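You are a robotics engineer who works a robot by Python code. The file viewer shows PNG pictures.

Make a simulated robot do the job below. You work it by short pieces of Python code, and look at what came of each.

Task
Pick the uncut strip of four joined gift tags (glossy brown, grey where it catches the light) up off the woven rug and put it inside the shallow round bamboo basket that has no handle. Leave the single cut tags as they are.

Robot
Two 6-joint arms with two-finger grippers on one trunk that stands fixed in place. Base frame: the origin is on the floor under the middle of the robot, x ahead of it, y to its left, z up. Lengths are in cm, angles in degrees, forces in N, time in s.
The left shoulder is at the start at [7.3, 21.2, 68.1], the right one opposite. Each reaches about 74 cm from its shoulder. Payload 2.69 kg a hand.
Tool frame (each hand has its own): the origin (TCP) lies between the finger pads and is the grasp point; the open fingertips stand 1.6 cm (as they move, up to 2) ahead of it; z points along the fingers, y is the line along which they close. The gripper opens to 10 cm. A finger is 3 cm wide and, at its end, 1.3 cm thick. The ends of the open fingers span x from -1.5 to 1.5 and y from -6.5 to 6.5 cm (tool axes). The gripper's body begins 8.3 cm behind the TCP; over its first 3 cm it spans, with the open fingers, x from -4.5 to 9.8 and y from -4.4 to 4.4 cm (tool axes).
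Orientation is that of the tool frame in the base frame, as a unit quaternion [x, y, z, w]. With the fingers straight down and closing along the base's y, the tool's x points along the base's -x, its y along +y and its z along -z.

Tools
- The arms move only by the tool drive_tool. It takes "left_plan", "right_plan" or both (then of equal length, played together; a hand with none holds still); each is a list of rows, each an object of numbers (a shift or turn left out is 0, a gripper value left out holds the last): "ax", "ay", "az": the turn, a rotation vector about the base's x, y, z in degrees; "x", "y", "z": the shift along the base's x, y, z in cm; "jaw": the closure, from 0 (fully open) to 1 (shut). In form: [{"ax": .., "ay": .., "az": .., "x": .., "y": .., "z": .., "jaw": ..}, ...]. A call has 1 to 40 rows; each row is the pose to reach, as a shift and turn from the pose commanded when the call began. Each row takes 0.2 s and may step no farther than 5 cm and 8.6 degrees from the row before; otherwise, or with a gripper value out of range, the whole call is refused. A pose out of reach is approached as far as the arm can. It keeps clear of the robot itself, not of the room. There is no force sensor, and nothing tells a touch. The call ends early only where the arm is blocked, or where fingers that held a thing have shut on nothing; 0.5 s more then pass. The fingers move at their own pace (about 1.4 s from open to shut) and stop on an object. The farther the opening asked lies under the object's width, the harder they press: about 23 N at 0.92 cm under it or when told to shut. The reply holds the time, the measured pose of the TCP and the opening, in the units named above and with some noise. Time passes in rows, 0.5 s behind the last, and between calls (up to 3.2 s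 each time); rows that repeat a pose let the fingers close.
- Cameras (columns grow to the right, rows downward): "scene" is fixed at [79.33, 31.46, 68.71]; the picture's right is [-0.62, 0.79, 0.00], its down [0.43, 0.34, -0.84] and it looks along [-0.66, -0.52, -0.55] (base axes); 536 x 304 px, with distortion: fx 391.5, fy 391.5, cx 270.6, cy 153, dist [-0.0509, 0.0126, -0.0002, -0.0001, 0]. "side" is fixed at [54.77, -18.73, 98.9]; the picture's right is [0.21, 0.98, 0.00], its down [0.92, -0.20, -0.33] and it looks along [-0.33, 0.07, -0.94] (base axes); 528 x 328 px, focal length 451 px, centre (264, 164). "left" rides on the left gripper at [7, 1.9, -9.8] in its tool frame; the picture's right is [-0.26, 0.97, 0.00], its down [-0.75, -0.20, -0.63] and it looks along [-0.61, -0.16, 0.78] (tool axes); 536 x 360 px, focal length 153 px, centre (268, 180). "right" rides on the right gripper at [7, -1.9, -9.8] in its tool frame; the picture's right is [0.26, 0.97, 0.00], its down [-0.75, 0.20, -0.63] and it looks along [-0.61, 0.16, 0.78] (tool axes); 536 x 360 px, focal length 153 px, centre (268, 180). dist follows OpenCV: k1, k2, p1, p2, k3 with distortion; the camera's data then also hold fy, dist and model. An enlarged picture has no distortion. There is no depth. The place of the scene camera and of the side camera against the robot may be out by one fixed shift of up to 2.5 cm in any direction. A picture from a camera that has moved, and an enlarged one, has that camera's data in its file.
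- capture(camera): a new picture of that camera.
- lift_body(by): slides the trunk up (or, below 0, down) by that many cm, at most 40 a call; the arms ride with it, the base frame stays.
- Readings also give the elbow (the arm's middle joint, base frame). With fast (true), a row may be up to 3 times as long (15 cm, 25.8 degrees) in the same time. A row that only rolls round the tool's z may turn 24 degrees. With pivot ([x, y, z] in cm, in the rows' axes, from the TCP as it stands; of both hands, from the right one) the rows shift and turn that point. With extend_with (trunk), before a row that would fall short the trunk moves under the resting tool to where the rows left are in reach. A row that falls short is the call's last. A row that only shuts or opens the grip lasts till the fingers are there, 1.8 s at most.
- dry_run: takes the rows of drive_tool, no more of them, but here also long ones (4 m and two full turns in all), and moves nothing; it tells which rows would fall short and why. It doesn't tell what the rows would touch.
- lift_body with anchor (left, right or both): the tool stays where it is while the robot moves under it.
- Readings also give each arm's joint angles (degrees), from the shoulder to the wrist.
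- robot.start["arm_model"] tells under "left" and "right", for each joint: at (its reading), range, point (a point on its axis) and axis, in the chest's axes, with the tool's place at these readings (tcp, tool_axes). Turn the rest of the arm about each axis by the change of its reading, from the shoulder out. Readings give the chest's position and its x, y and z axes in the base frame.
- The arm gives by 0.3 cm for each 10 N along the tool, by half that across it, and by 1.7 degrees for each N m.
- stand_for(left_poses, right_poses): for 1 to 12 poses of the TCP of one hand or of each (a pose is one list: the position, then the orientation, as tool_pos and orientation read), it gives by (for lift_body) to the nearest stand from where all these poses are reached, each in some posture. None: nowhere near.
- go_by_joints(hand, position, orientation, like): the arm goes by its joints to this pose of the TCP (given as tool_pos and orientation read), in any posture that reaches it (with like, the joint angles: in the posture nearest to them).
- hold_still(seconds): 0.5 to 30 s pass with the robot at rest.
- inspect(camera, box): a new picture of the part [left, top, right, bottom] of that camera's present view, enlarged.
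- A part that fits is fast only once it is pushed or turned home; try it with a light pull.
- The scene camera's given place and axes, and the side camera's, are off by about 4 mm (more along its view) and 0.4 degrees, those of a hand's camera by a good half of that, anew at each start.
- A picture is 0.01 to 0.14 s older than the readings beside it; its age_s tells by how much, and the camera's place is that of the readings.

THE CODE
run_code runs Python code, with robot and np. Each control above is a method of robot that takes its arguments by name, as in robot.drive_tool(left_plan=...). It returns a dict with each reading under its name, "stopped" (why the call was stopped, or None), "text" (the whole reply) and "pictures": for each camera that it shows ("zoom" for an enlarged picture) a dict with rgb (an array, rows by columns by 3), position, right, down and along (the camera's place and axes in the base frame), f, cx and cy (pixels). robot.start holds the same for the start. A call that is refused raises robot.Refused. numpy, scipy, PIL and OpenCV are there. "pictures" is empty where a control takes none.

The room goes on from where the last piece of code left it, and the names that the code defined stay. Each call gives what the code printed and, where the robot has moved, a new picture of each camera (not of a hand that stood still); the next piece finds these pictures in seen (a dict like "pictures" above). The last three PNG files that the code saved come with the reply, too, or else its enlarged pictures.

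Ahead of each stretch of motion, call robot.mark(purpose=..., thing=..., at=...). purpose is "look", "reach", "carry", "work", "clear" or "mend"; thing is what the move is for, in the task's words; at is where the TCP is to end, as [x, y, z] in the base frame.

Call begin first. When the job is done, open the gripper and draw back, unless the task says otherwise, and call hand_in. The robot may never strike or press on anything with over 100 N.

Request:
begin()

```text
The code runs in /workdir/runs/start0.
time_s: 0.0
left_tool_pos: [36.5, 21.09, 26.45]
left_orientation: [0.0, 1.0, -0.001, -0.001]
left_width: 9.98
left_joint angles: [8.1, -10.3, 0.0, 103.2, -10.7, -110.7, -0.1]
left_elbow: [13.55, 15.87, 40.59]
right_tool_pos: [25.88, -37.46, 26.34]
right_orientation: [-0.001, 1.0, -0.001, -0.001]
right_width: 9.99
right_joint angles: [-15.5, 28.2, 0.0, 121.5, 28.5, -103.1, 10.2]
right_elbow: [1.61, -34.45, 42.8]
trunk travel left (down, up): [-23.8, 70.2]
chest position: [-0.04, -0.09, 68.89]
chest axes: [[1.0, 0.0, -0.0001], [0.0, 1.0, 0.0001], [0.0001, -0.0001, 1.0]]
at 0 s; pictures: scene, right, left, side
```

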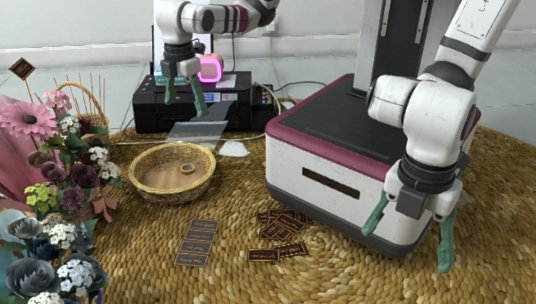

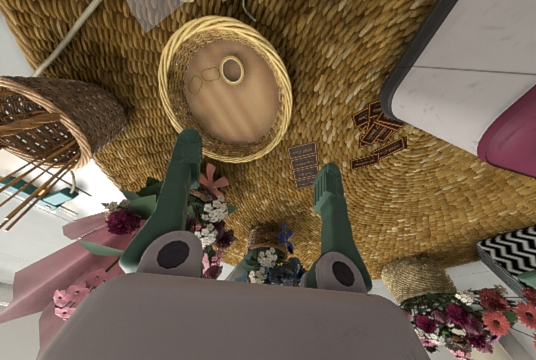

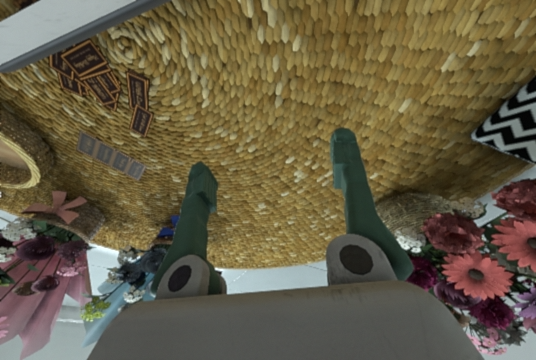

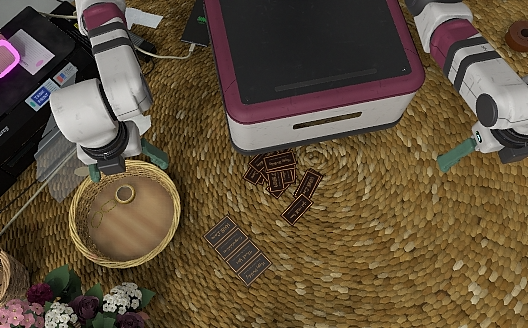

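```python
import json
s=robot.start
print({k:(v if k not in ('pictures','text') else None) for k,v in s.items()})
for k,p in s['pictures'].items():
    print(k,{a:b for a,b in p.items() if a!='rgb'})
z1=robot.inspect(camera='side',box=[190,205,290,295])
z2=robot.inspect(camera='scene',box=[155,205,245,280])
z3=robot.inspect(camera='side',box=[55,145,195,280])
```

```text
{'stopped': None, 'text': None, 'time_s': 0.0, 'left_tool_pos': [36.5, 21.09, 26.45], 'left_orientation': [0.0, 1.0, -0.001, -0.001], 'left_width': 9.98, 'left_joint angles': [8.1, -10.3, 0.0, 103.2, -10.7, -110.7, -0.1], 'left_elbow': [13.55, 15.87, 40.59], 'right_tool_pos': [25.88, -37.46, 26.34], 'right_orientation': [-0.001, 1.0, -0.001, -0.001], 'right_width': 9.99, 'right_joint angles': [-15.5, 28.2, 0.0, 121.5, 28.5, -103.1, 10.2], 'right_elbow': [1.61, -34.45, 42.8], 'trunk travel left (down, up)': [-23.8, 70.2], 'chest position': [-0.04, -0.09, 68.89], 'chest axes': [[1.0, 0.0, -0.0001], [0.0, 1.0, 0.0001], [0.0001, -0.0001, 1.0]], 'pictures': None, 'arm_model': {'left': {'at': [8.06, -10.25, 0.0, 103.24, -10.68, -110.73, -0.05], 'range': [[-66.0, 170.0], [-23.0, 147.0], [0.0, 0.0], [2.0, 144.0], [-164.0, 164.0], [-115.0, 115.0], [-172.0, 172.0]], 'point': [[6.99, 14.81, -0.79], [7.26, 21.23, -0.78], [8.34, 19.67, -9.2], [13.57, 15.92, -28.47], [21.57, 15.41, -28.34], [36.53, 21.12, -22.67], [36.53, 21.12, -28.17]], 'axis': [[0.0, -0.9554, -0.2954], [0.9901, -0.0414, 0.1341], [0.0, 0.0, 0.0], [-0.0646, -0.9827, 0.1737], [-0.9353, -0.001, -0.354], [0.001, -1.0, 0.0003], [-0.0001, 0.0003, 1.0]], 'slides': [False, False, False, False, False, False, False], 'tcp': [36.53, 21.11, -43.17], 'tool_axes': [[-1.0, -0.0001, -0.0001], [-0.0001, 1.0, -0.0003], [0.0001, -0.0003, -1.0]]}, 'right': {'at': [-15.52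, 28.19, 0.0, 121.51, 28.52, -103.06, 10.18], 'range': [[-66.0, 170.0], [-23.0, 147.0], [0.0, 0.0], [2.0, 144.0], [-164.0, 164.0], [-115.0, 115.0], [-172.0, 172.0]], 'point': [[6.99, -14.79, -0.79], [6.49, -21.2, -0.73], [4.22, -25.18, -8.04], [1.59, -34.7, -25.8], [9.58, -34.59, -26.46], [25.94, -37.4, -22.86], [25.93, -37.41, -28.36]], 'axis': [[0.0, -0.9553, 0.2956], [-0.9636, 0.0791, 0.2555], [0.0, 0.0, 0.0], [0.051, -0.8834, 0.4658], [0.9587, 0.1739, 0.2249], [0.1784, -0.984, 0.0007], [-0.0009, -0.0009, -1.0]], 'slides': [False, False, False, False, False, False, False], 'tcp': [25.92, -37.42, -43.36], 'tool_axes': [[-1.0, -0.0016, 0.0009], [-0.0016, 1.0, -0.0009], [-0.0009, -0.0009, -1.0]]}}}
scene {'position': array([79.33, 31.46, 68.71]), 'right': array([-0.6168,  0.7871,  0.    ]), 'down': array([ 0.433 ,  0.3393, -0.8351]), 'along': array([-0.6573, -0.5151, -0.5501]), 'f': 391.5, 'cx': 270.6, 'cy': 153.0, 'fy': 391.5, 'dist': array([-0.0509,  0.0126, -0.0002, -0.0001,  0.    ]), 'model': 'radial', 'age_s': 0.101}
right {'position': array([ 18.97, -39.36,  36.05]), 'right': array([-2.586e-01,  9.660e-01,  2.000e-04]), 'down': array([0.7505, 0.2007, 0.6297]), 'along': array([ 0.6082,  0.1629, -0.7769]), 'f': 153.1, 'cx': 268.0, 'cy': 180.0, 'age_s': 0.111}
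left {'position': array([29.64, 22.97, 36.34]), 'right': array([ 0.2572,  0.9664, -0.0017]), 'down': array([ 0.7514, -0.1989,  0.6291]), 'along': array([ 0.6076, -0.1631, -0.7773]), 'f': 153.1, 'cx': 268.0, 'cy': 180.0, 'age_s': 0.112}
side {'position': array([ 54.77, -18.73,  98.9 ]), 'right': array([0.2082, 0.9781, 0.    ]), 'down': array([ 0.9219, -0.1962, -0.3342]), 'along': array([-0.3269,  0.0696, -0.9425]), 'f': 450.6, 'cx': 264.0, 'cy': 164.0, 'age_s': 0.113}
at 0 s; pictures: 002_zoom.png, 003_zoom.png, 004_zoom.png
```

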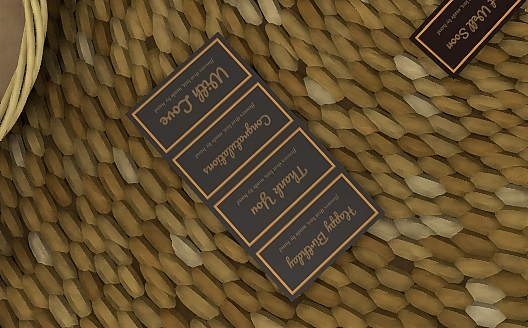

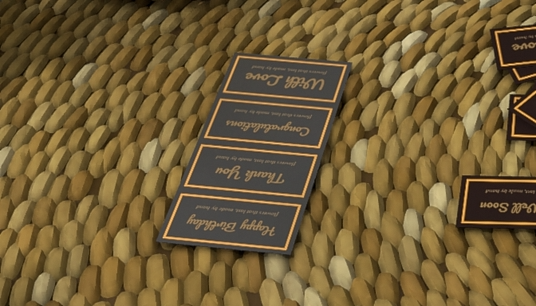

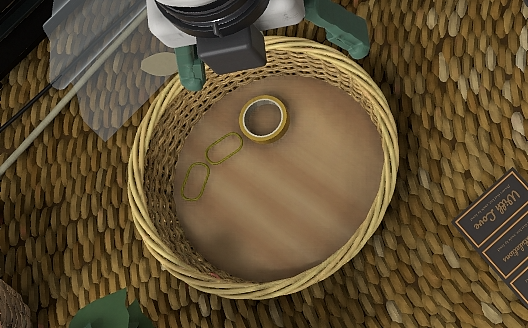

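```python
from PIL import Image
def ray(p,u,v):
    x=(u-p['cx'])/p['f']; y=(v-p['cy'])/p.get('fy',p['f'])
    if 'dist' in p and p['dist'] is not None:
        import cv2
        K=np.array([[p['f'],0,p['cx']],[0,p.get('fy',p['f']),p['cy']],[0,0,1]])
        x,y=cv2.undistortPoints(np.array([[[u,v]]],float),K,np.array(p['dist']))[0,0]
    d=np.array(p['along'])+x*np.array(p['right'])+y*np.array(p['down'])
    return np.array(p['position'],float),d/np.linalg.norm(d)
def onz(p,u,v,z):
    o,d=ray(p,u,v); return o+d*(z-o[2])/d[2]
def tri(rs):
    A=np.zeros((3,3));b=np.zeros(3)
    for o,d in rs:
        M=np.eye(3)-np.outer(d,d);A+=M;b+=M@o
    x=np.linalg.solve(A,b)
    return x,[round(float(np.linalg.norm(np.cross(x-o,d))),2) for o,d in rs]
def proj(p,X):
    d=np.array(X)-p['position'];z=d@p['along']
    return p['cx']+p['f']*(d@p['right'])/z,p['cy']+p['f']*(d@p['down'])/z
P1=z1['pictures']['zoom'];P2=z2['pictures']['zoom'];P3=z3['pictures']['zoom']
for P in (P1,P2,P3): print({a:b for a,b in P.items() if a!='rgb'},P['rgb'].shape)
c1=[(125,112),(218,32),(385,215),(293,301)]
c2=[(235,53),(353,63),(293,254),(157,241)]
for a,b in zip(c1,c2):
    print(tri([ray(P1,*a),ray(P2,*b)]),onz(P1,*a,1),onz(P2,*b,1))
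z4=robot.inspect(camera='right',box=[270,135,340,195])
z5=robot.inspect(camera='left',box=[65,120,155,190])
```

```text
{'position': array([ 54.77, -18.73,  98.9 ]), 'right': array([0.2082, 0.9781, 0.    ]), 'down': array([ 0.9219, -0.1962, -0.3342]), 'along': array([-0.3269,  0.0696, -0.9425]), 'f': 1642.1, 'cx': 351.5, 'cy': -149.4, 'age_s': 0.113} (328, 528, 3)
{'position': array([79.33, 31.46, 68.71]), 'right': array([-0.6168,  0.7871,  0.    ]), 'down': array([ 0.433 ,  0.3393, -0.8351]), 'along': array([-0.6573, -0.5151, -0.5501]), 'f': 1573.1, 'cx': 553.8, 'cy': -209.2, 'age_s': 0.101} (306, 536, 3)
{'position': array([ 54.77, -18.73,  98.9 ]), 'right': array([0.2082, 0.9781, 0.    ]), 'down': array([ 0.9219, -0.1962, -0.3342]), 'along': array([-0.3269,  0.0696, -0.9425]), 'f': 1094.8, 'cx': 601.7, 'cy': 46.2, 'age_s': 0.113} (328, 528, 3)
(array([ 34.64313791, -28.21966091,   2.06479923]), [0.21, 0.21]) [ 34.23393783 -28.22255021   1.        ] [ 34.13089622 -29.25256762   1.        ]
(array([ 30.94040476, -21.90211987,   2.10404928]), [0.1, 0.1]) [ 30.58178152 -21.88782857   1.        ] [ 30.23454247 -22.82293696   1.        ]
(array([ 43.48628223, -14.32847272,   1.93309181]), [0.03, 0.03]) [ 43.40012008 -14.29896436   1.        ] [ 42.96158695 -14.95768742   1.        ]
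(array([ 47.26911405, -20.58278409,   2.02368952]), [0.15, 0.15]) [ 47.0589367  -20.53425607   1.        ] [ 46.91210472 -21.44321563   1.        ]
at 0 s; pictures: 005_zoom.png, 006_zoom.png
```

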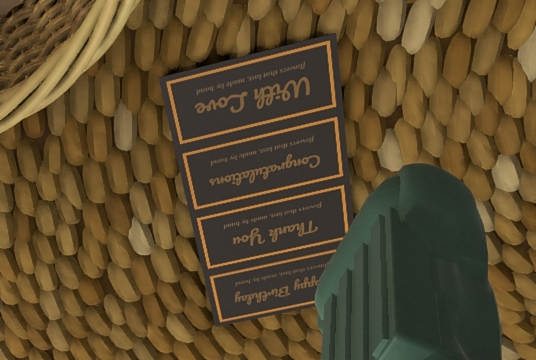

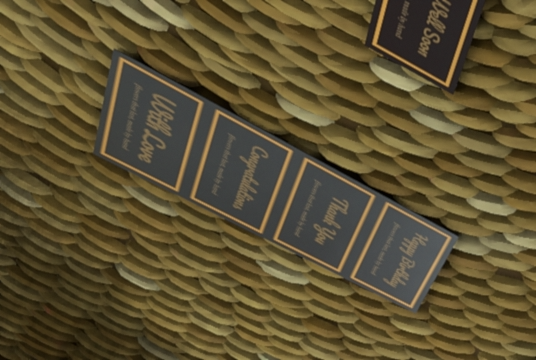

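```python
P4=z4['pictures']['zoom'];P5=z5['pictures']['zoom']
c4=[(161,77),(335,33),None,(214,326)]
c5=[(95,152),(114,49),(459,234),(417,311)]
for a,b,c,d in zip(c4,c5,c1,c2):
    f=tri([ray(P1,*c),ray(P2,*d)])[0]
    if a:
        t=tri([ray(P4,*a),ray(P5,*b)]);print(t,t[0]-f)
z6=robot.inspect(camera='scene',box=[150,60,230,125])
z7=robot.inspect(camera='scene',box=[350,180,470,280])
z8=robot.inspect(camera='side',box=[80,130,180,195])
```

```text
(array([ 35.1382195 , -29.9460015 ,   0.65626791]), [0.1, 0.1]) [ 0.49508159 -1.7263406  -1.40853132]
(array([ 31.37796635, -23.71727581,   0.66236049]), [0.14, 0.14]) [ 0.43756158 -1.81515593 -1.44168879]
(array([ 47.99497797, -22.44546075,   0.50283191]), [0.14, 0.14]) [ 0.72586392 -1.86267666 -1.52085761]
at 0 s; pictures: 007_zoom.png, 008_zoom.png, 009_zoom.png
```

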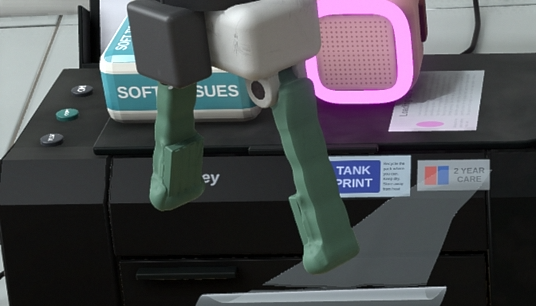

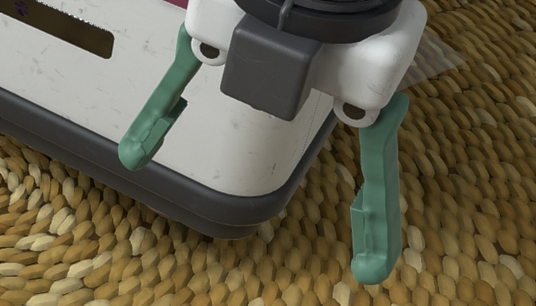

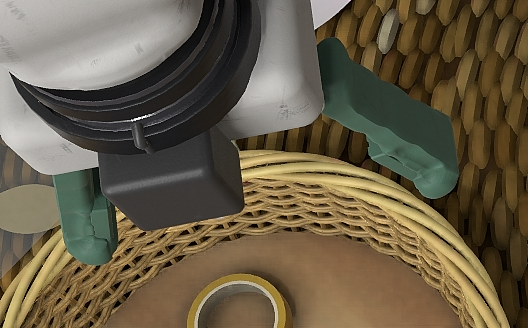

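```python
def big(p,name,k=2,box=None):
    im=Image.fromarray(p['rgb'])
    if box: im=im.crop(box)
    im.resize((int(im.width*k),int(im.height*k)),Image.LANCZOS).save(name)
a=robot.inspect(camera='scene',box=[165,238,225,272])['pictures']['zoom'];big(a,'a.png')
b=robot.inspect(camera='right',box=[295,155,365,225])['pictures']['zoom'];big(b,'b.png')
c=robot.inspect(camera='scene',box=[415,230,475,278])['pictures']['zoom'];big(c,'c.png')
```

```text
at 0 s; pictures: a.png, b.png, c.png
```

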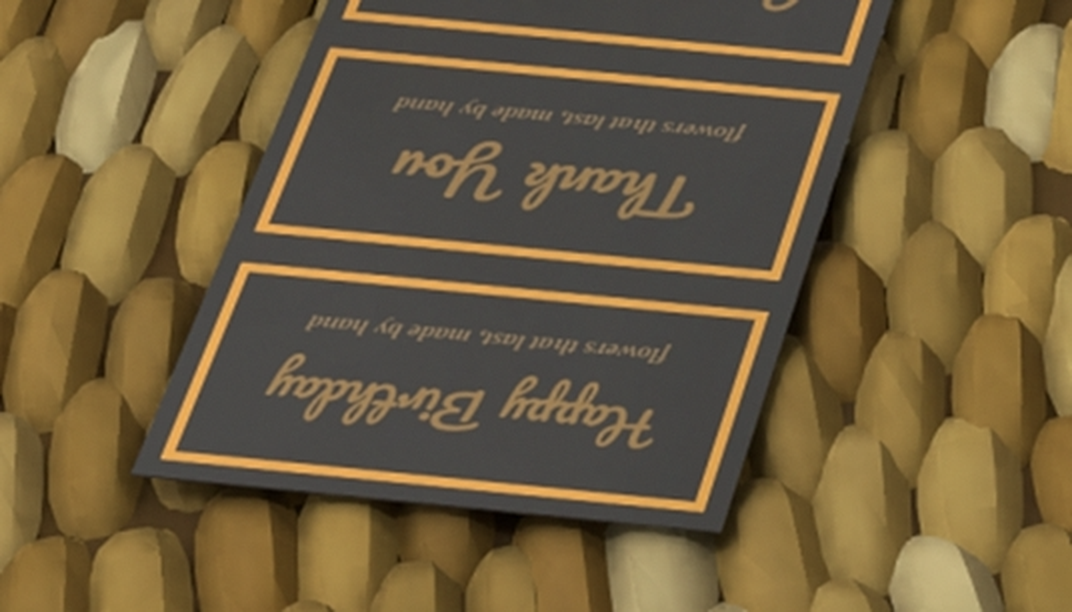

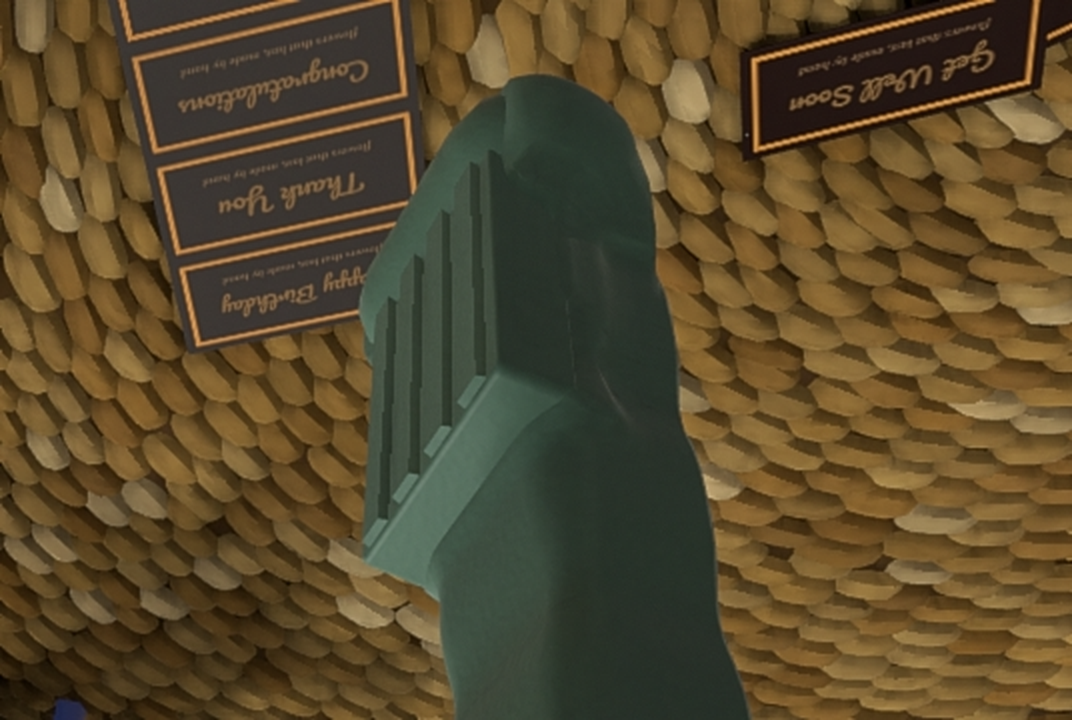

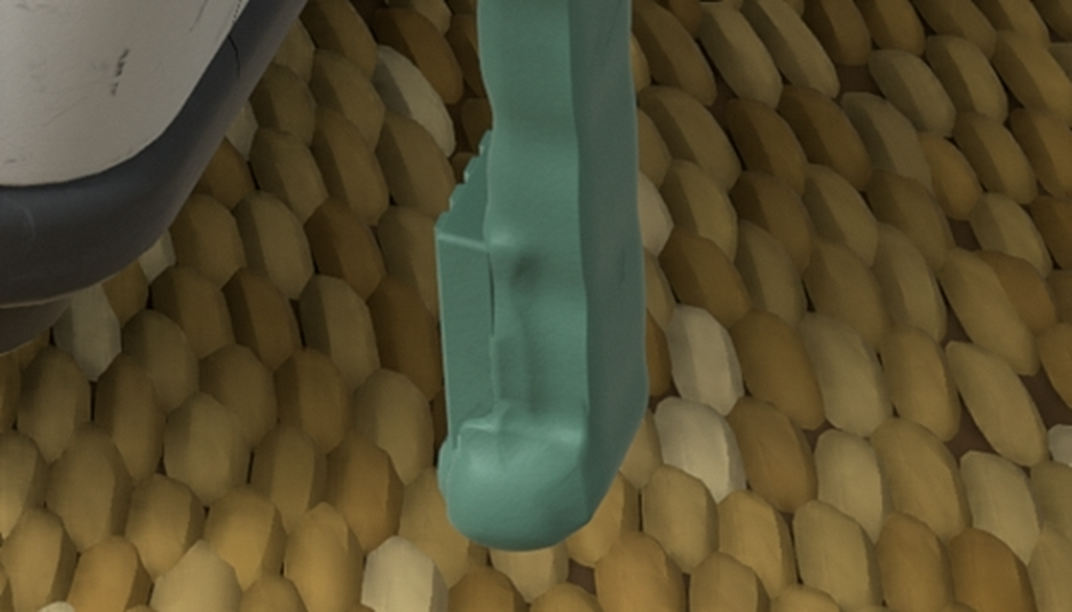

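```python
OFF=np.array([0.55,-1.8,-1.45])
def fix(p):
    q=dict(p);q['position']=np.array(p['position'])+OFF;return q
bs=robot.inspect(camera='scene',box=[115,135,230,210])['pictures']['zoom'];big(bs,'a.png')
br=robot.inspect(camera='right',box=[140,5,310,170])['pictures']['zoom'];big(br,'b.png')
big(P3,'c.png')
# fingertips seen by fixed cameras
P6=z6['pictures']['zoom'];P7=z7['pictures']['zoom'];P8=z8['pictures']['zoom']
for P,t in ((P6,[25.88,-37.46,26.34]),(P8,[25.88,-37.46,26.34]),(P7,[36.5,21.09,26.45])):
    for sy in (-1,1):
        print([np.round(proj(fix(P),np.array(t)+[dx,sy*5.75,-1.6])) for dx in (-1,0,1)])
```

```text
[array([205., 192.]), array([191., 198.]), array([176., 205.])]
[array([358., 254.]), array([343., 261.]), array([329., 269.])]
[array([ 97., 192.]), array([100., 219.]), array([102., 247.])]
[array([435., 126.]), array([439., 153.]), array([443., 180.])]
[array([160., 141.]), array([151., 152.]), array([142., 163.])]
[array([391., 250.]), array([385., 264.]), array([378., 278.])]
at 0 s; pictures: a.png, b.png, c.png
```

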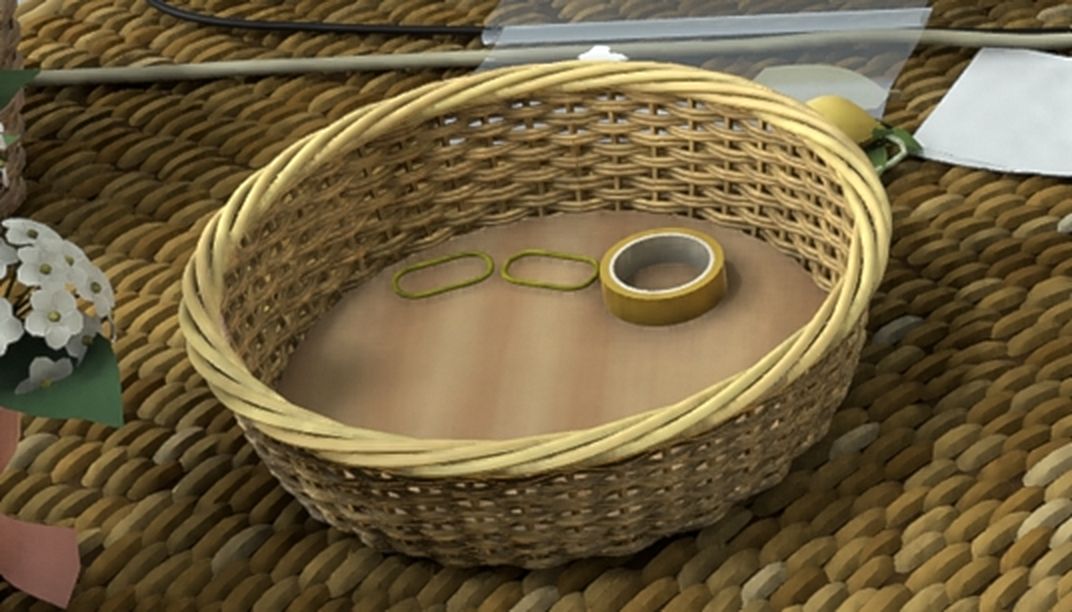

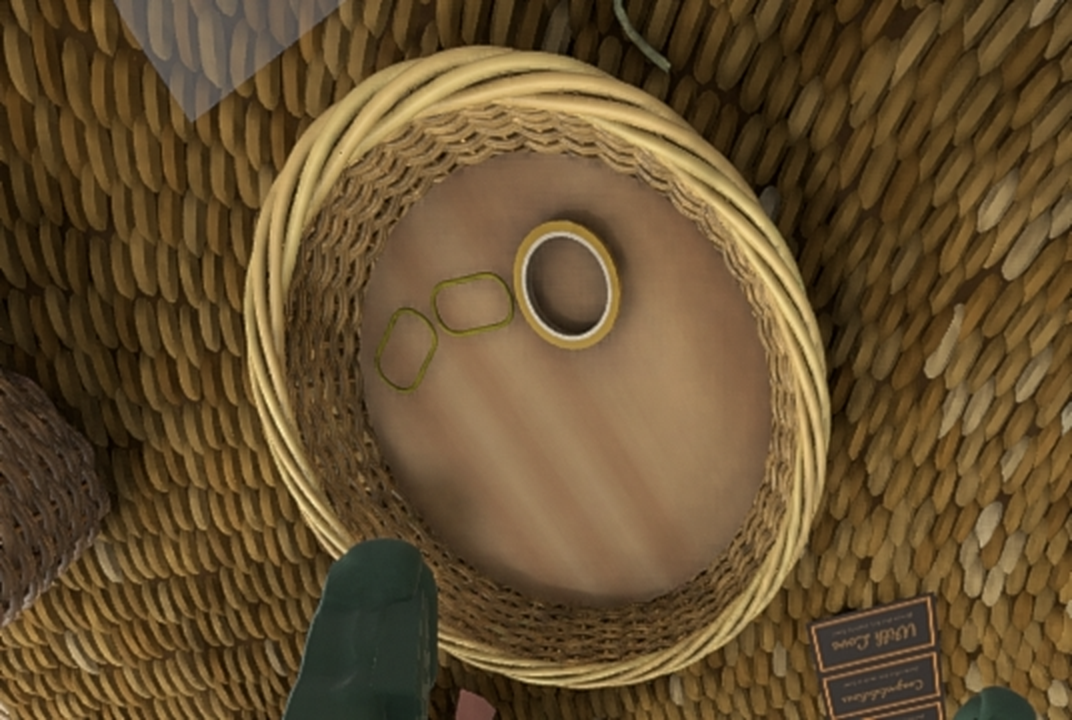

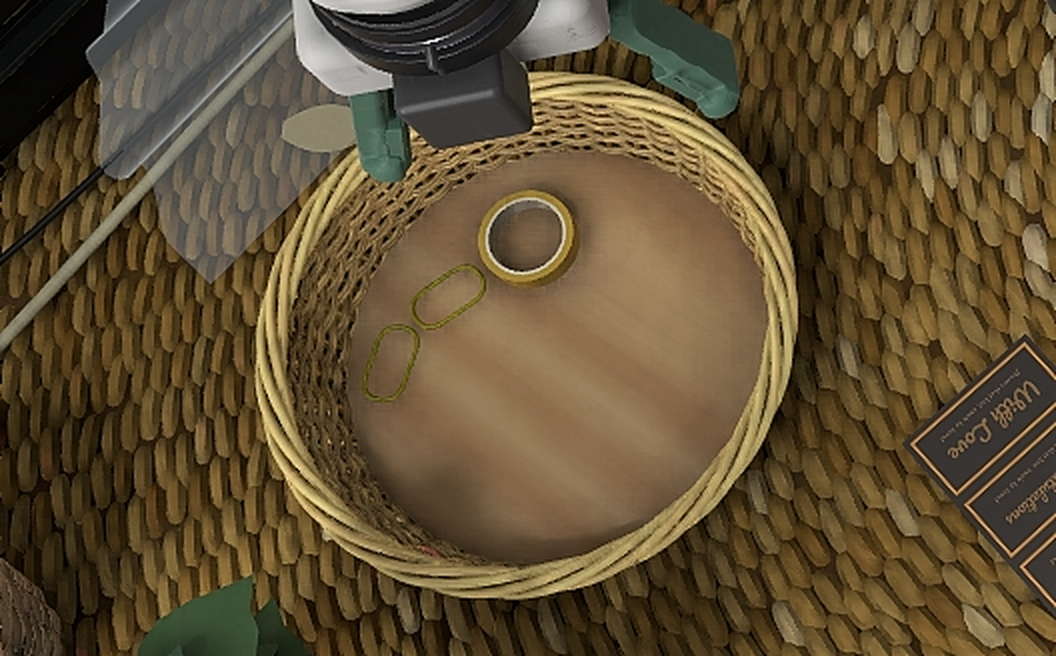

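```python
from scipy.spatial.transform import Rotation as R
from scipy.optimize import least_squares
def h(p,u,v): return ray(p,u/2,v/2)
print('tape top',tri([h(fix(bs),662,262),h(br,567,285),h(fix(P3),526,235)]))
print('band1',tri([h(fix(bs),550,271),h(br,473,303),h(fix(P3),449,297)]))
print('band2',tri([h(fix(bs),443,275),h(br,406,350),h(fix(P3),391,363)]))
def circ(pts):
    pts=np.array(pts)[:,:2]
    r=least_squares(lambda c:np.linalg.norm(pts-c[:2],axis=1)-c[2],[*pts.mean(0),10]);return r.x.round(2),np.abs(r.fun).max().round(2)
fl=[(540,153),(440,182),(375,265),(362,360),(395,465),(470,555),(600,603),(700,570),(760,480),(768,370),(725,255),(640,175)]
print('floor',circ([onz(br,u/2,v/2,1.2) for u,v in fl]))
rimr=[(490,45),(350,92),(262,220),(246,320),(280,465),(480,665),(600,688),(740,630),(820,490),(822,350),(750,190),(620,80)]
rims=[(256,360),(290,235),(560,72),(700,115),(797,290),(760,455),(640,565),(500,598),(350,555),(280,465)]
rimc=[(180,315),(230,200),(400,95),(620,62),(800,100),(890,220),(850,335),(680,440),(450,477),(260,425)]
for z in (5,6,7,8,9):
    print(z,circ([onz(br,u/2,v/2,z) for u,v in rimr]),circ([onz(fix(P3),u/2,v/2,z) for u,v in rims]),circ([onz(fix(bs),u/2,v/2,z) for u,v in rimc]))
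R0=R.from_quat([0,1,0,0])
def Q(yaw): return (R.from_euler('z',yaw,degrees=True)*R0).as_quat().tolist()
print(robot.stand_for(right_poses=[[39.7,-23.1,2]+Q(30),[39.7,-23.1,15]+Q(30),[30,-43,4]+Q(60)])['text'])
print(robot.dry_run(right_plan=[dict(x=13.8,y=14.4,z=-14,az=30),dict(x=13.8,y=14.4,z=-24.5,az=30)])['text'])
```

```text
tape top (array([ 22.70007661, -44.99566753,   2.38790778]), [0.26, 0.14, 0.24])
band1 (array([ 24.50798339, -49.02034115,   1.24123142]), [0.3, 0.15, 0.26])
band2 (array([ 27.03118503, -51.83644162,   1.25540561]), [0.28, 0.13, 0.27])
floor (array([ 27.77, -44.35,   9.39]), np.float64(0.11))
5 (array([ 28.35, -44.62,  12.03]), np.float64(0.12)) (array([ 27.64, -44.38,  11.65]), np.float64(0.11)) (array([ 27.11, -45.94,  12.  ]), np.float64(0.3))
6 (array([ 28.05, -44.45,  11.64]), np.float64(0.12)) (array([ 27.94, -44.13,  11.52]), np.float64(0.11)) (array([ 27.96, -44.72,  11.81]), np.float64(0.3))
7 (array([ 27.75, -44.28,  11.25]), np.float64(0.11)) (array([ 28.24, -43.87,  11.4 ]), np.float64(0.11)) (array([ 28.8 , -43.51,  11.61]), np.float64(0.29))
8 (array([ 27.45, -44.11,  10.87]), np.float64(0.11)) (array([ 28.54, -43.61,  11.27]), np.float64(0.11)) (array([ 29.65, -42.29,  11.42]), np.float64(0.29))
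9 (array([ 27.15, -43.94,  10.48]), np.float64(0.1)) (array([ 28.84, -43.35,  11.14]), np.float64(0.1)) (array([ 30.5 , -41.08,  11.23]), np.float64(0.28))
by: None
right hand would fall short: row 2 (row 2: the arm is stretched; short by 4.0 cm and 0.0 degrees; the last pose is in reach with the trunk moved by -5.0 cm; with extend_with the robot looks for a place from which the rows are in reach)
at 0 s; pictures: scene, side
```

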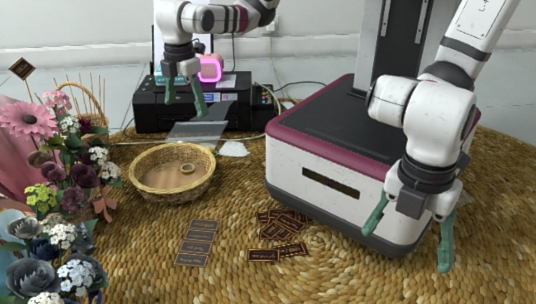

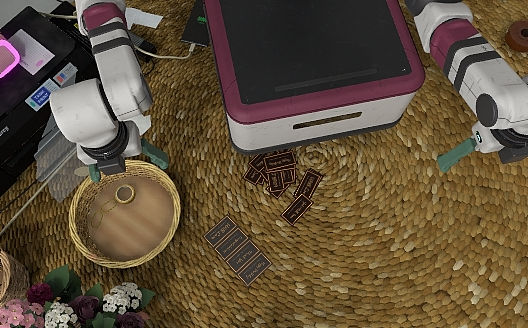

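```python
for poses in ([[39.7,-23.1,1.5]+Q(30)],[[39.7,-23.1,15]+Q(30)],[[29.2,-43.5,4]+Q(-58)],[[29.2,-43.5,14]+Q(-58)],[[29.2,-43.5,4]+Q(115)],[[29.2,-43.5,4]+Q(30)],
   [[39.7,-23.1,1.5]+Q(30),[39.7,-23.1,14]+Q(30),[29.2,-43.5,14]+Q(-58),[29.2,-43.5,3]+Q(-58)]):
    print(np.round(poses,2).tolist(),robot.stand_for(right_poses=poses)['text'])
S=fix(s['pictures']['side']);C=fix(s['pictures']['scene'])
print('base top corner R',tri([ray(S,228,115),ray(C,266,127)]))
print('base top L',onz(S,424,80,19),onz(S,236,152,3),onz(S,402,120,3))
print('flowers',tri([ray(S,122,297),ray(C,110,171)]))
print(onz(S,155,294,15),onz(S,60,268,15))
```

```text
[[39.7, -23.1, 1.5, -0.26, 0.97, 0.0, 0.0]] by: -20.0
[[39.7, -23.1, 15.0, -0.26, 0.97, 0.0, 0.0]] by: -10.0
[[29.2, -43.5, 4.0, 0.48, 0.87, 0.0, 0.0]] by: -20.0
[[29.2, -43.5, 14.0, 0.48, 0.87, 0.0, 0.0]] by: -10.0
[[29.2, -43.5, 4.0, -0.84, 0.54, 0.0, 0.0]] by: -20.0
[[29.2, -43.5, 4.0, -0.26, 0.97, 0.0, 0.0]] by: -20.0
[[39.7, -23.1, 1.5, -0.26, 0.97, 0.0, 0.0], [39.7, -23.1, 14.0, -0.26, 0.97, 0.0, 0.0], [29.2, -43.5, 14.0, 0.48, 0.87, 0.0, 0.0], [29.2, -43.5, 3.0, 0.48, 0.87, 0.0, 0.0]] by: None
base top corner R (array([ 18.79541918, -19.5016425 ,  22.78917186]), [0.04, 0.04])
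base top L [17.45586874 19.88766172 19.        ] [ 18.45569419 -19.10894858   3.        ] [18.65987973 19.77906298  3.        ]
flowers (array([ 45.72571551, -44.12153248,  14.59969121]), [0.01, 0.01])
[ 46.48775203 -38.27573483  15.        ] [ 38.46985585 -54.37075829  15.        ]
at 0 s; pictures: scene, side
```

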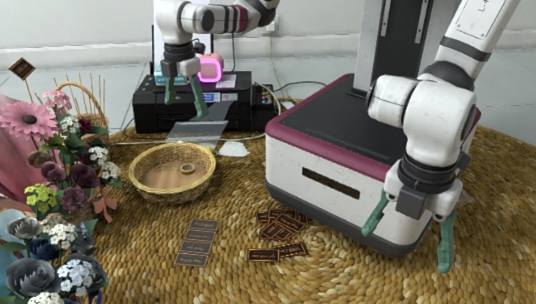

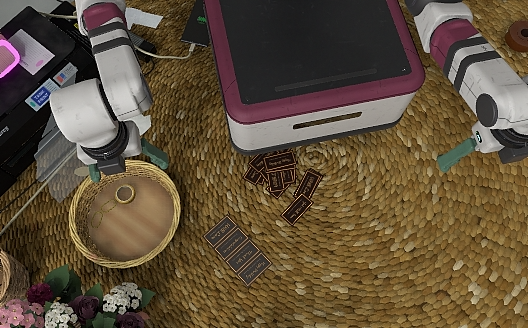

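```python
M=s['arm_model']['right']
def fk(q,M=M):
    Rm=np.eye(3);t=np.zeros(3)
    for i in range(7):
        ax=np.array(M['axis'][i]);
        if np.linalg.norm(ax)<.5: continue
        r=R.from_rotvec(ax/np.linalg.norm(ax)*np.radians(q[i]-M['at'][i])).as_matrix();p=np.array(M['point'][i])
        t=t+Rm@(p-r@p);Rm=Rm@r
    return Rm@np.array(M['tcp'])+t,Rm@np.array(M['tool_axes']).T
idx=[0,1,3,4,5,6];rng=np.array(M['range'])[idx]
def ik(pos,rot,cz,q0=None):
    q0=np.array(M['at'] if q0 is None else q0,float)
    def f(x):
        q=q0.copy();q[idx]=x;p,r=fk(q)
        return np.r_[p+[0,0,cz]-pos,30*(R.from_matrix(r)*rot.inv()).as_rotvec()]
    r=least_squares(f,np.clip(q0[idx],rng[:,0]+.01,rng[:,1]-.01),bounds=(rng[:,0],rng[:,1]))
    q=q0.copy();q[idx]=r.x;return q,np.linalg.norm(r.fun)
cz0=26.34+43.36
for by in (-8,-10,-12,-14,-16):
    print(by)
    for pos,yaw in (([39.7,-23.1,14],30),([39.7,-23.1,1.5],30),([34,-33,12],-15),([29.2,-43.5,12],-58),([29.2,-43.5,3],-58)):
        q,e=ik(np.array(pos),R.from_quat(Q(yaw)),cz0+by);print('  ',pos,q.round(0),round(e,2))
```

```text
-8
   [39.7, -23.1, 14] [ 12.  -3.   0.  88.  -3. -99. -26.] 0.0
   [39.7, -23.1, 1.5] [ 19.  -2.   0.  47.  -1. -65. -24.] 0.0
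   [34, -33, 12] [  1.  12.   0.  95.  12. -96.  16.] 0.0
   [29.2, -43.5, 12] [ -7.  32.   0.  94.  32. -86.  58.] 0.0
   [29.2, -43.5, 3] [  0.  24.   0.  65.  26. -68.  48.] 0.0
-10
   [39.7, -23.1, 14] [  12.   -4.    0.   92.   -3. -104.  -26.] 0.0
   [39.7, -23.1, 1.5] [ 16.  -2.   0.  56.  -1. -72. -24.] 0.0
   [34, -33, 12] [   1.   13.    0.  100.   13. -100.   17.] 0.0
   [29.2, -43.5, 12] [ -8.  34.   0.  99.  34. -89.  61.] 0.0
   [29.2, -43.5, 3] [ -2.  25.   0.  73.  27. -73.  50.] 0.0
-12
   [39.7, -23.1, 14] [  13.   -4.    0.   96.   -3. -109.  -26.] 0.0
   [39.7, -23.1, 1.5] [ 14.  -2.   0.  64.  -2. -78. -25.] 0.0
   [34, -33, 12] [   1.   14.    0.  105.   15. -105.   19.] 0.0
   [29.2, -43.5, 12] [ -9.  37.   0. 104.  37. -92.  64.] 0.0
   [29.2, -43.5, 3] [ -4.  27.   0.  80.  28. -77.  52.] 0.0
-14
   [39.7, -23.1, 14] [  14.   -3.    0.  100.   -3. -113.  -26.] 0.0
   [39.7, -23.1, 1.5] [ 13.  -3.   0.  71.  -2. -83. -25.] 0.0
   [34, -33, 12] [   1.   15.    0.  109.   16. -109.   21.] 0.0
   [29.2, -43.5, 12] [-10.  40.   0. 108.  40. -94.  67.] 0.0
   [29.2, -43.5, 3] [ -6.  29.   0.  86.  29. -81.  54.] 0.0
-16
   [39.7, -23.1, 14] [  15.   -4.    0.  102.   -4. -115.  -27.] 1.05
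   [39.7, -23.1, 1.5] [ 12.  -3.   0.  77.  -3. -88. -26.] 0.0
   [34, -33, 12] [   2.   17.    0.  113.   18. -114.   23.] 0.0
   [29.2, -43.5, 12] [-11.  44.   0. 112.  43. -96.  70.] 0.0
   [29.2, -43.5, 3] [ -7.  31.   0.  91.  31. -85.  57.] 0.0
at 0 s; pictures: none, as the robot has not moved
```

```python
def show(r):
    print({k:r[k] for k in ('stopped','time_s','right_tool_pos','right_orientation','right_width','right_joint angles','chest position')})
def sm(t): return t*t*(3-2*t)
robot.mark(purpose='reach',thing='uncut strip of four joined gift tags',at=[39.6,-23.0,7.0])
r=robot.lift_body(by=-9.5);show(r)
p=np.array(r['right_tool_pos']);d=np.array([39.6,-23.0,7.0])-p
N=10;rows=[]
for i in range(1,N+1):
    t=i/N;a=sm(min(1,t/0.92));b=sm(t)**1.8
    rows.append(dict(x=d[0]*a,y=d[1]*a,z=d[2]*b,az=30.4*a,jaw=0.08*a))
if not r['stopped']:
    r=robot.drive_tool(right_plan=rows);show(r)
```

```text
{'stopped': None, 'time_s': 1.7, 'right_tool_pos': [25.83, -37.37, 16.77], 'right_orientation': [-0.001, 1.0, -0.002, -0.001], 'right_width': 9.99, 'right_joint angles': [-15.6, 28.2, 0.0, 121.6, 28.5, -103.1, 10.2], 'chest position': [-0.03, -0.05, 59.27]}
{'stopped': None, 'time_s': 4.7, 'right_tool_pos': [39.7, -23.05, 6.94], 'right_orientation': [-0.263, 0.965, 0.001, -0.002], 'right_width': 9.29, 'right_joint angles': [12.8, -3.0, 0.0, 73.4, -2.5, -85.8, -25.9], 'chest position': [-0.03, -0.04, 59.27]}
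at 5 s; pictures: scene, right, left, side
```

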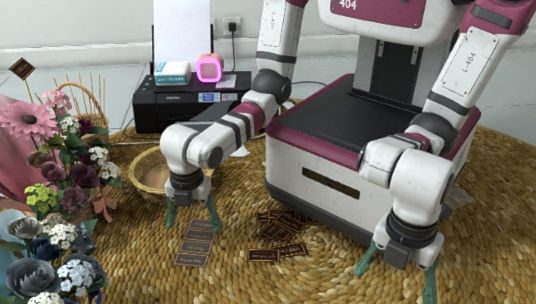

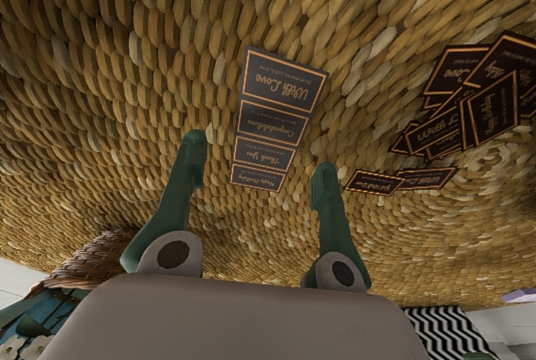

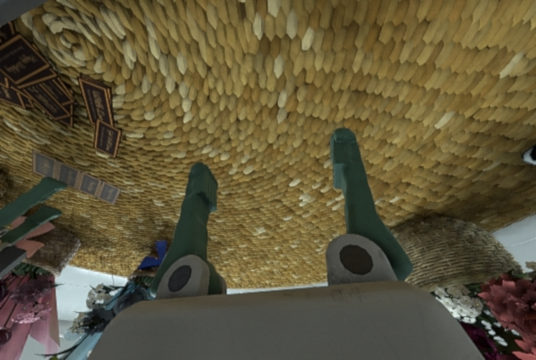

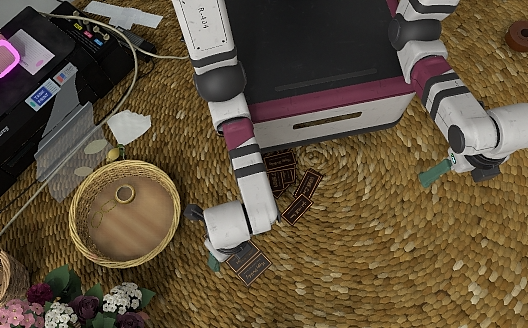

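```python
g1=robot.inspect(camera='right',box=[170,35,380,205])['pictures']['zoom'];big(g1,'a.png',2.5)
g2=robot.inspect(camera='scene',box=[150,195,250,275])['pictures']['zoom'];big(g2,'b.png',2.5)
g3=robot.inspect(camera='right',box=[380,20,536,175])['pictures']['zoom'];big(g3,'c.png',2)
```

```text
at 5 s; pictures: a.png, b.png, c.png
```

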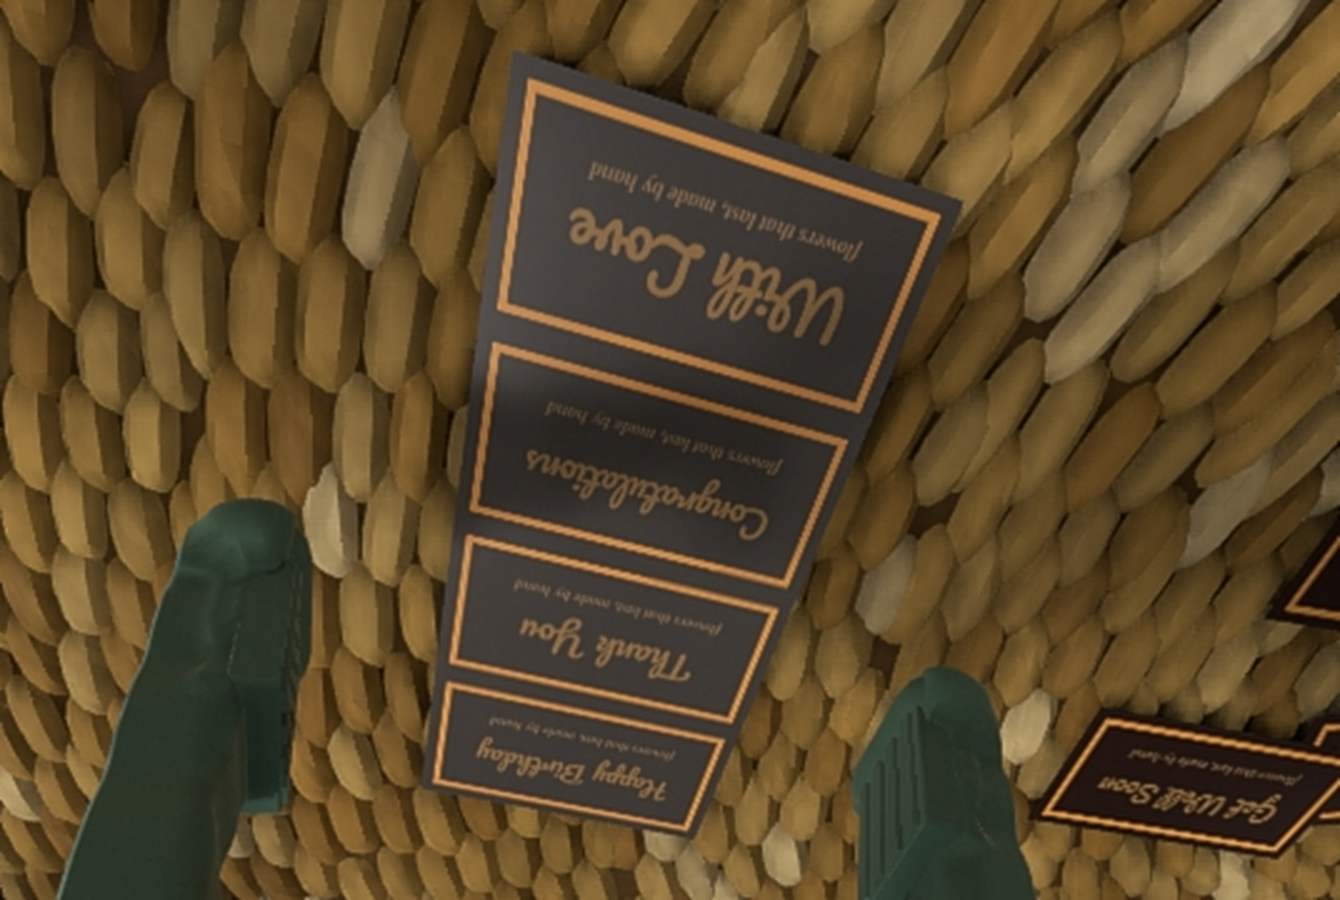

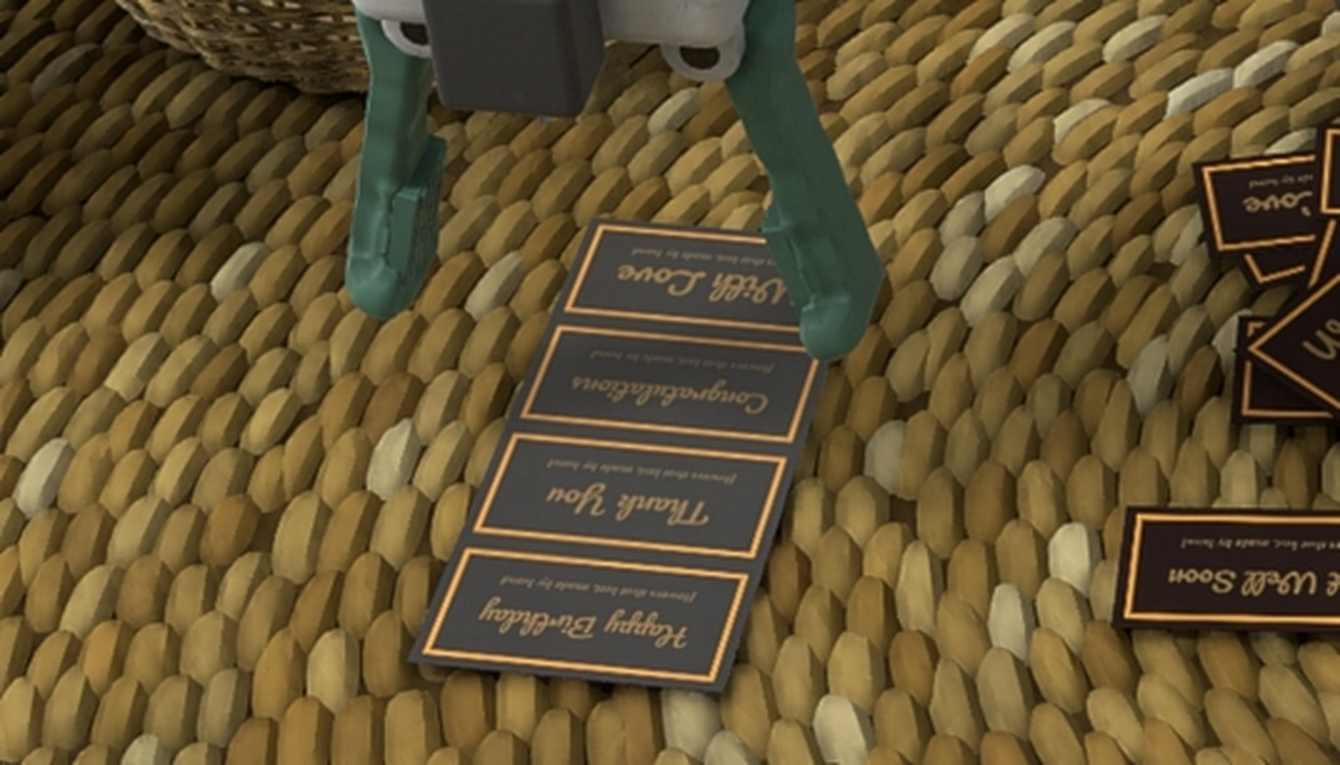

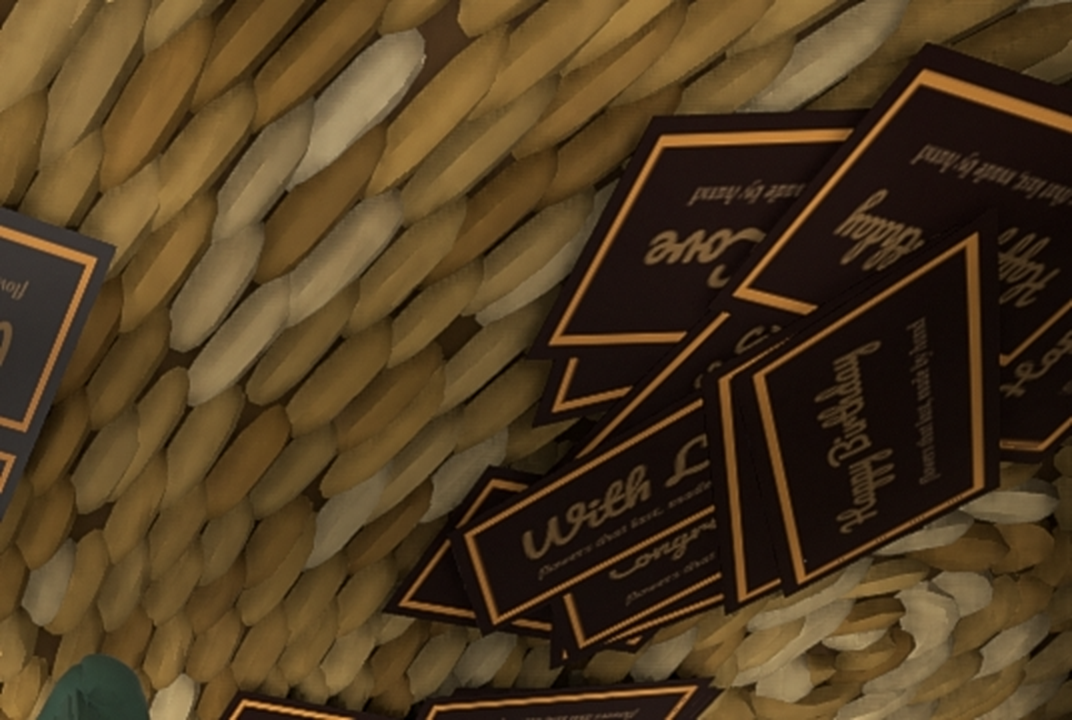

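```python
cg=np.array([(514,52),(964,202),(695,840),(422,789)])/2.5
for i in range(4):
    rs=[ray(g1,*cg[i]),ray(P5,*c5[i])]
    if c4[i]: rs.append(ray(P4,*c4[i]));print('  r-r',tri([rs[0],rs[2]]))
    print(tri(rs))
Rt=R.from_quat(r['right_orientation']);pt=np.array(r['right_tool_pos'])
for z in (0.4,0.7,1.0):
    X=np.array([onz(g1,*c,z) for c in cg]);print(z,X.mean(0),[round(np.linalg.norm(X[i]-X[(i+1)%4]),2) for i in range(4)]);print(Rt.inv().apply(X-pt).round(2))
for sy in(-1,1):
    print([np.round(np.array(proj(g1,pt+Rt.apply([x,sy*y,z])))*2.5) for x,y,z in((1.5,5.3,1.6),(1.2,4.65,0),(-1.2,4.65,0),(1.5,5.3,1.0))])
```

```text
r-r (array([ 35.4080765 , -29.89152265,   0.35396846]), [0.03, 0.03])
(array([ 35.24102853, -29.92085445,   0.6216044 ]), [0.18, 0.2, 0.03])
  r-r (array([ 31.59014771, -23.57069106,   0.45379095]), [0.06, 0.06])
(array([ 31.46106091, -23.64617471,   0.64212801]), [0.17, 0.22, 0.1])
(array([ 44.1022242 , -15.94641546,   0.5989451 ]), [0.19, 0.19])
  r-r (array([ 49.5900944 , -21.61429613,  -1.17390579]), [0.03, 0.03])
(array([ 48.00500668, -22.36871258,   0.59098357]), [0.14, 0.19, 0.14])
0.4 [ 39.93472288 -22.83278423   0.4       ] [np.float64(7.49), np.float64(15.03), np.float64(7.51), np.float64(15.03)]
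[[ 7.14 -3.76  6.55]
 [ 7.22  3.73  6.58]
 [-7.81  3.87  6.53]
 [-7.88 -3.64  6.5 ]]
0.7 [ 39.83777227 -22.93088784   0.7       ] [np.float64(7.35), np.float64(14.75), np.float64(7.37), np.float64(14.75)]
[[ 7.14 -3.72  6.25]
 [ 7.21  3.62  6.27]
 [-7.54  3.76  6.23]
 [-7.61 -3.61  6.2 ]]
1.0 [ 39.74082167 -23.02899145   1.        ] [np.float64(7.21), np.float64(14.48), np.float64(7.23), np.float64(14.47)]
[[ 7.13 -3.69  5.95]
 [ 7.21  3.52  5.97]
 [-7.27  3.66  5.93]
 [-7.34 -3.57  5.9 ]]
[array([300., 506.]), array([312., 586.]), array([309., 730.]), array([286., 522.])]
[array([969., 670.]), array([954., 735.]), array([883., 846.]), array([982., 691.])]
at 5 s; pictures: none, as the robot has not moved
```

```python
robot.mark(purpose='reach',thing='uncut strip of four joined gift tags',at=[39.8,-22.95,2.0])
rows=[dict(x=0.12*a,y=0.1*a,z=-4.95*a,jaw=0.08+0.06*a) for a in (0.15,0.42,0.7,0.88,0.96,1.0)]
r=robot.drive_tool(right_plan=rows);show(r)
g1=robot.inspect(camera='right',box=[165,95,365,225]);print(g1['text']);g1=g1['pictures']['zoom'];big(g1,'a.png',2.5)
g2=robot.inspect(camera='scene',box=[155,210,245,272])['pictures']['zoom'];big(g2,'b.png',2.5)
g3=robot.inspect(camera='left',box=[25,140,125,210])['pictures']['zoom'];big(g3,'c.png',2)
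```

```text
{'stopped': None, 'time_s': 5.3, 'right_tool_pos': [39.67, -23.06, 6.89], 'right_orientation': [-0.263, 0.965, 0.001, -0.001], 'right_width': 9.01, 'right_joint angles': [12.8, -3.0, 0.0, 73.4, -2.5, -85.7, -25.9], 'chest position': [-0.03, -0.04, 59.27]}
2.68 times; it has an f, cx and cy of its own
at 5 s; pictures: scene, side, a.png, b.png, c.png
```

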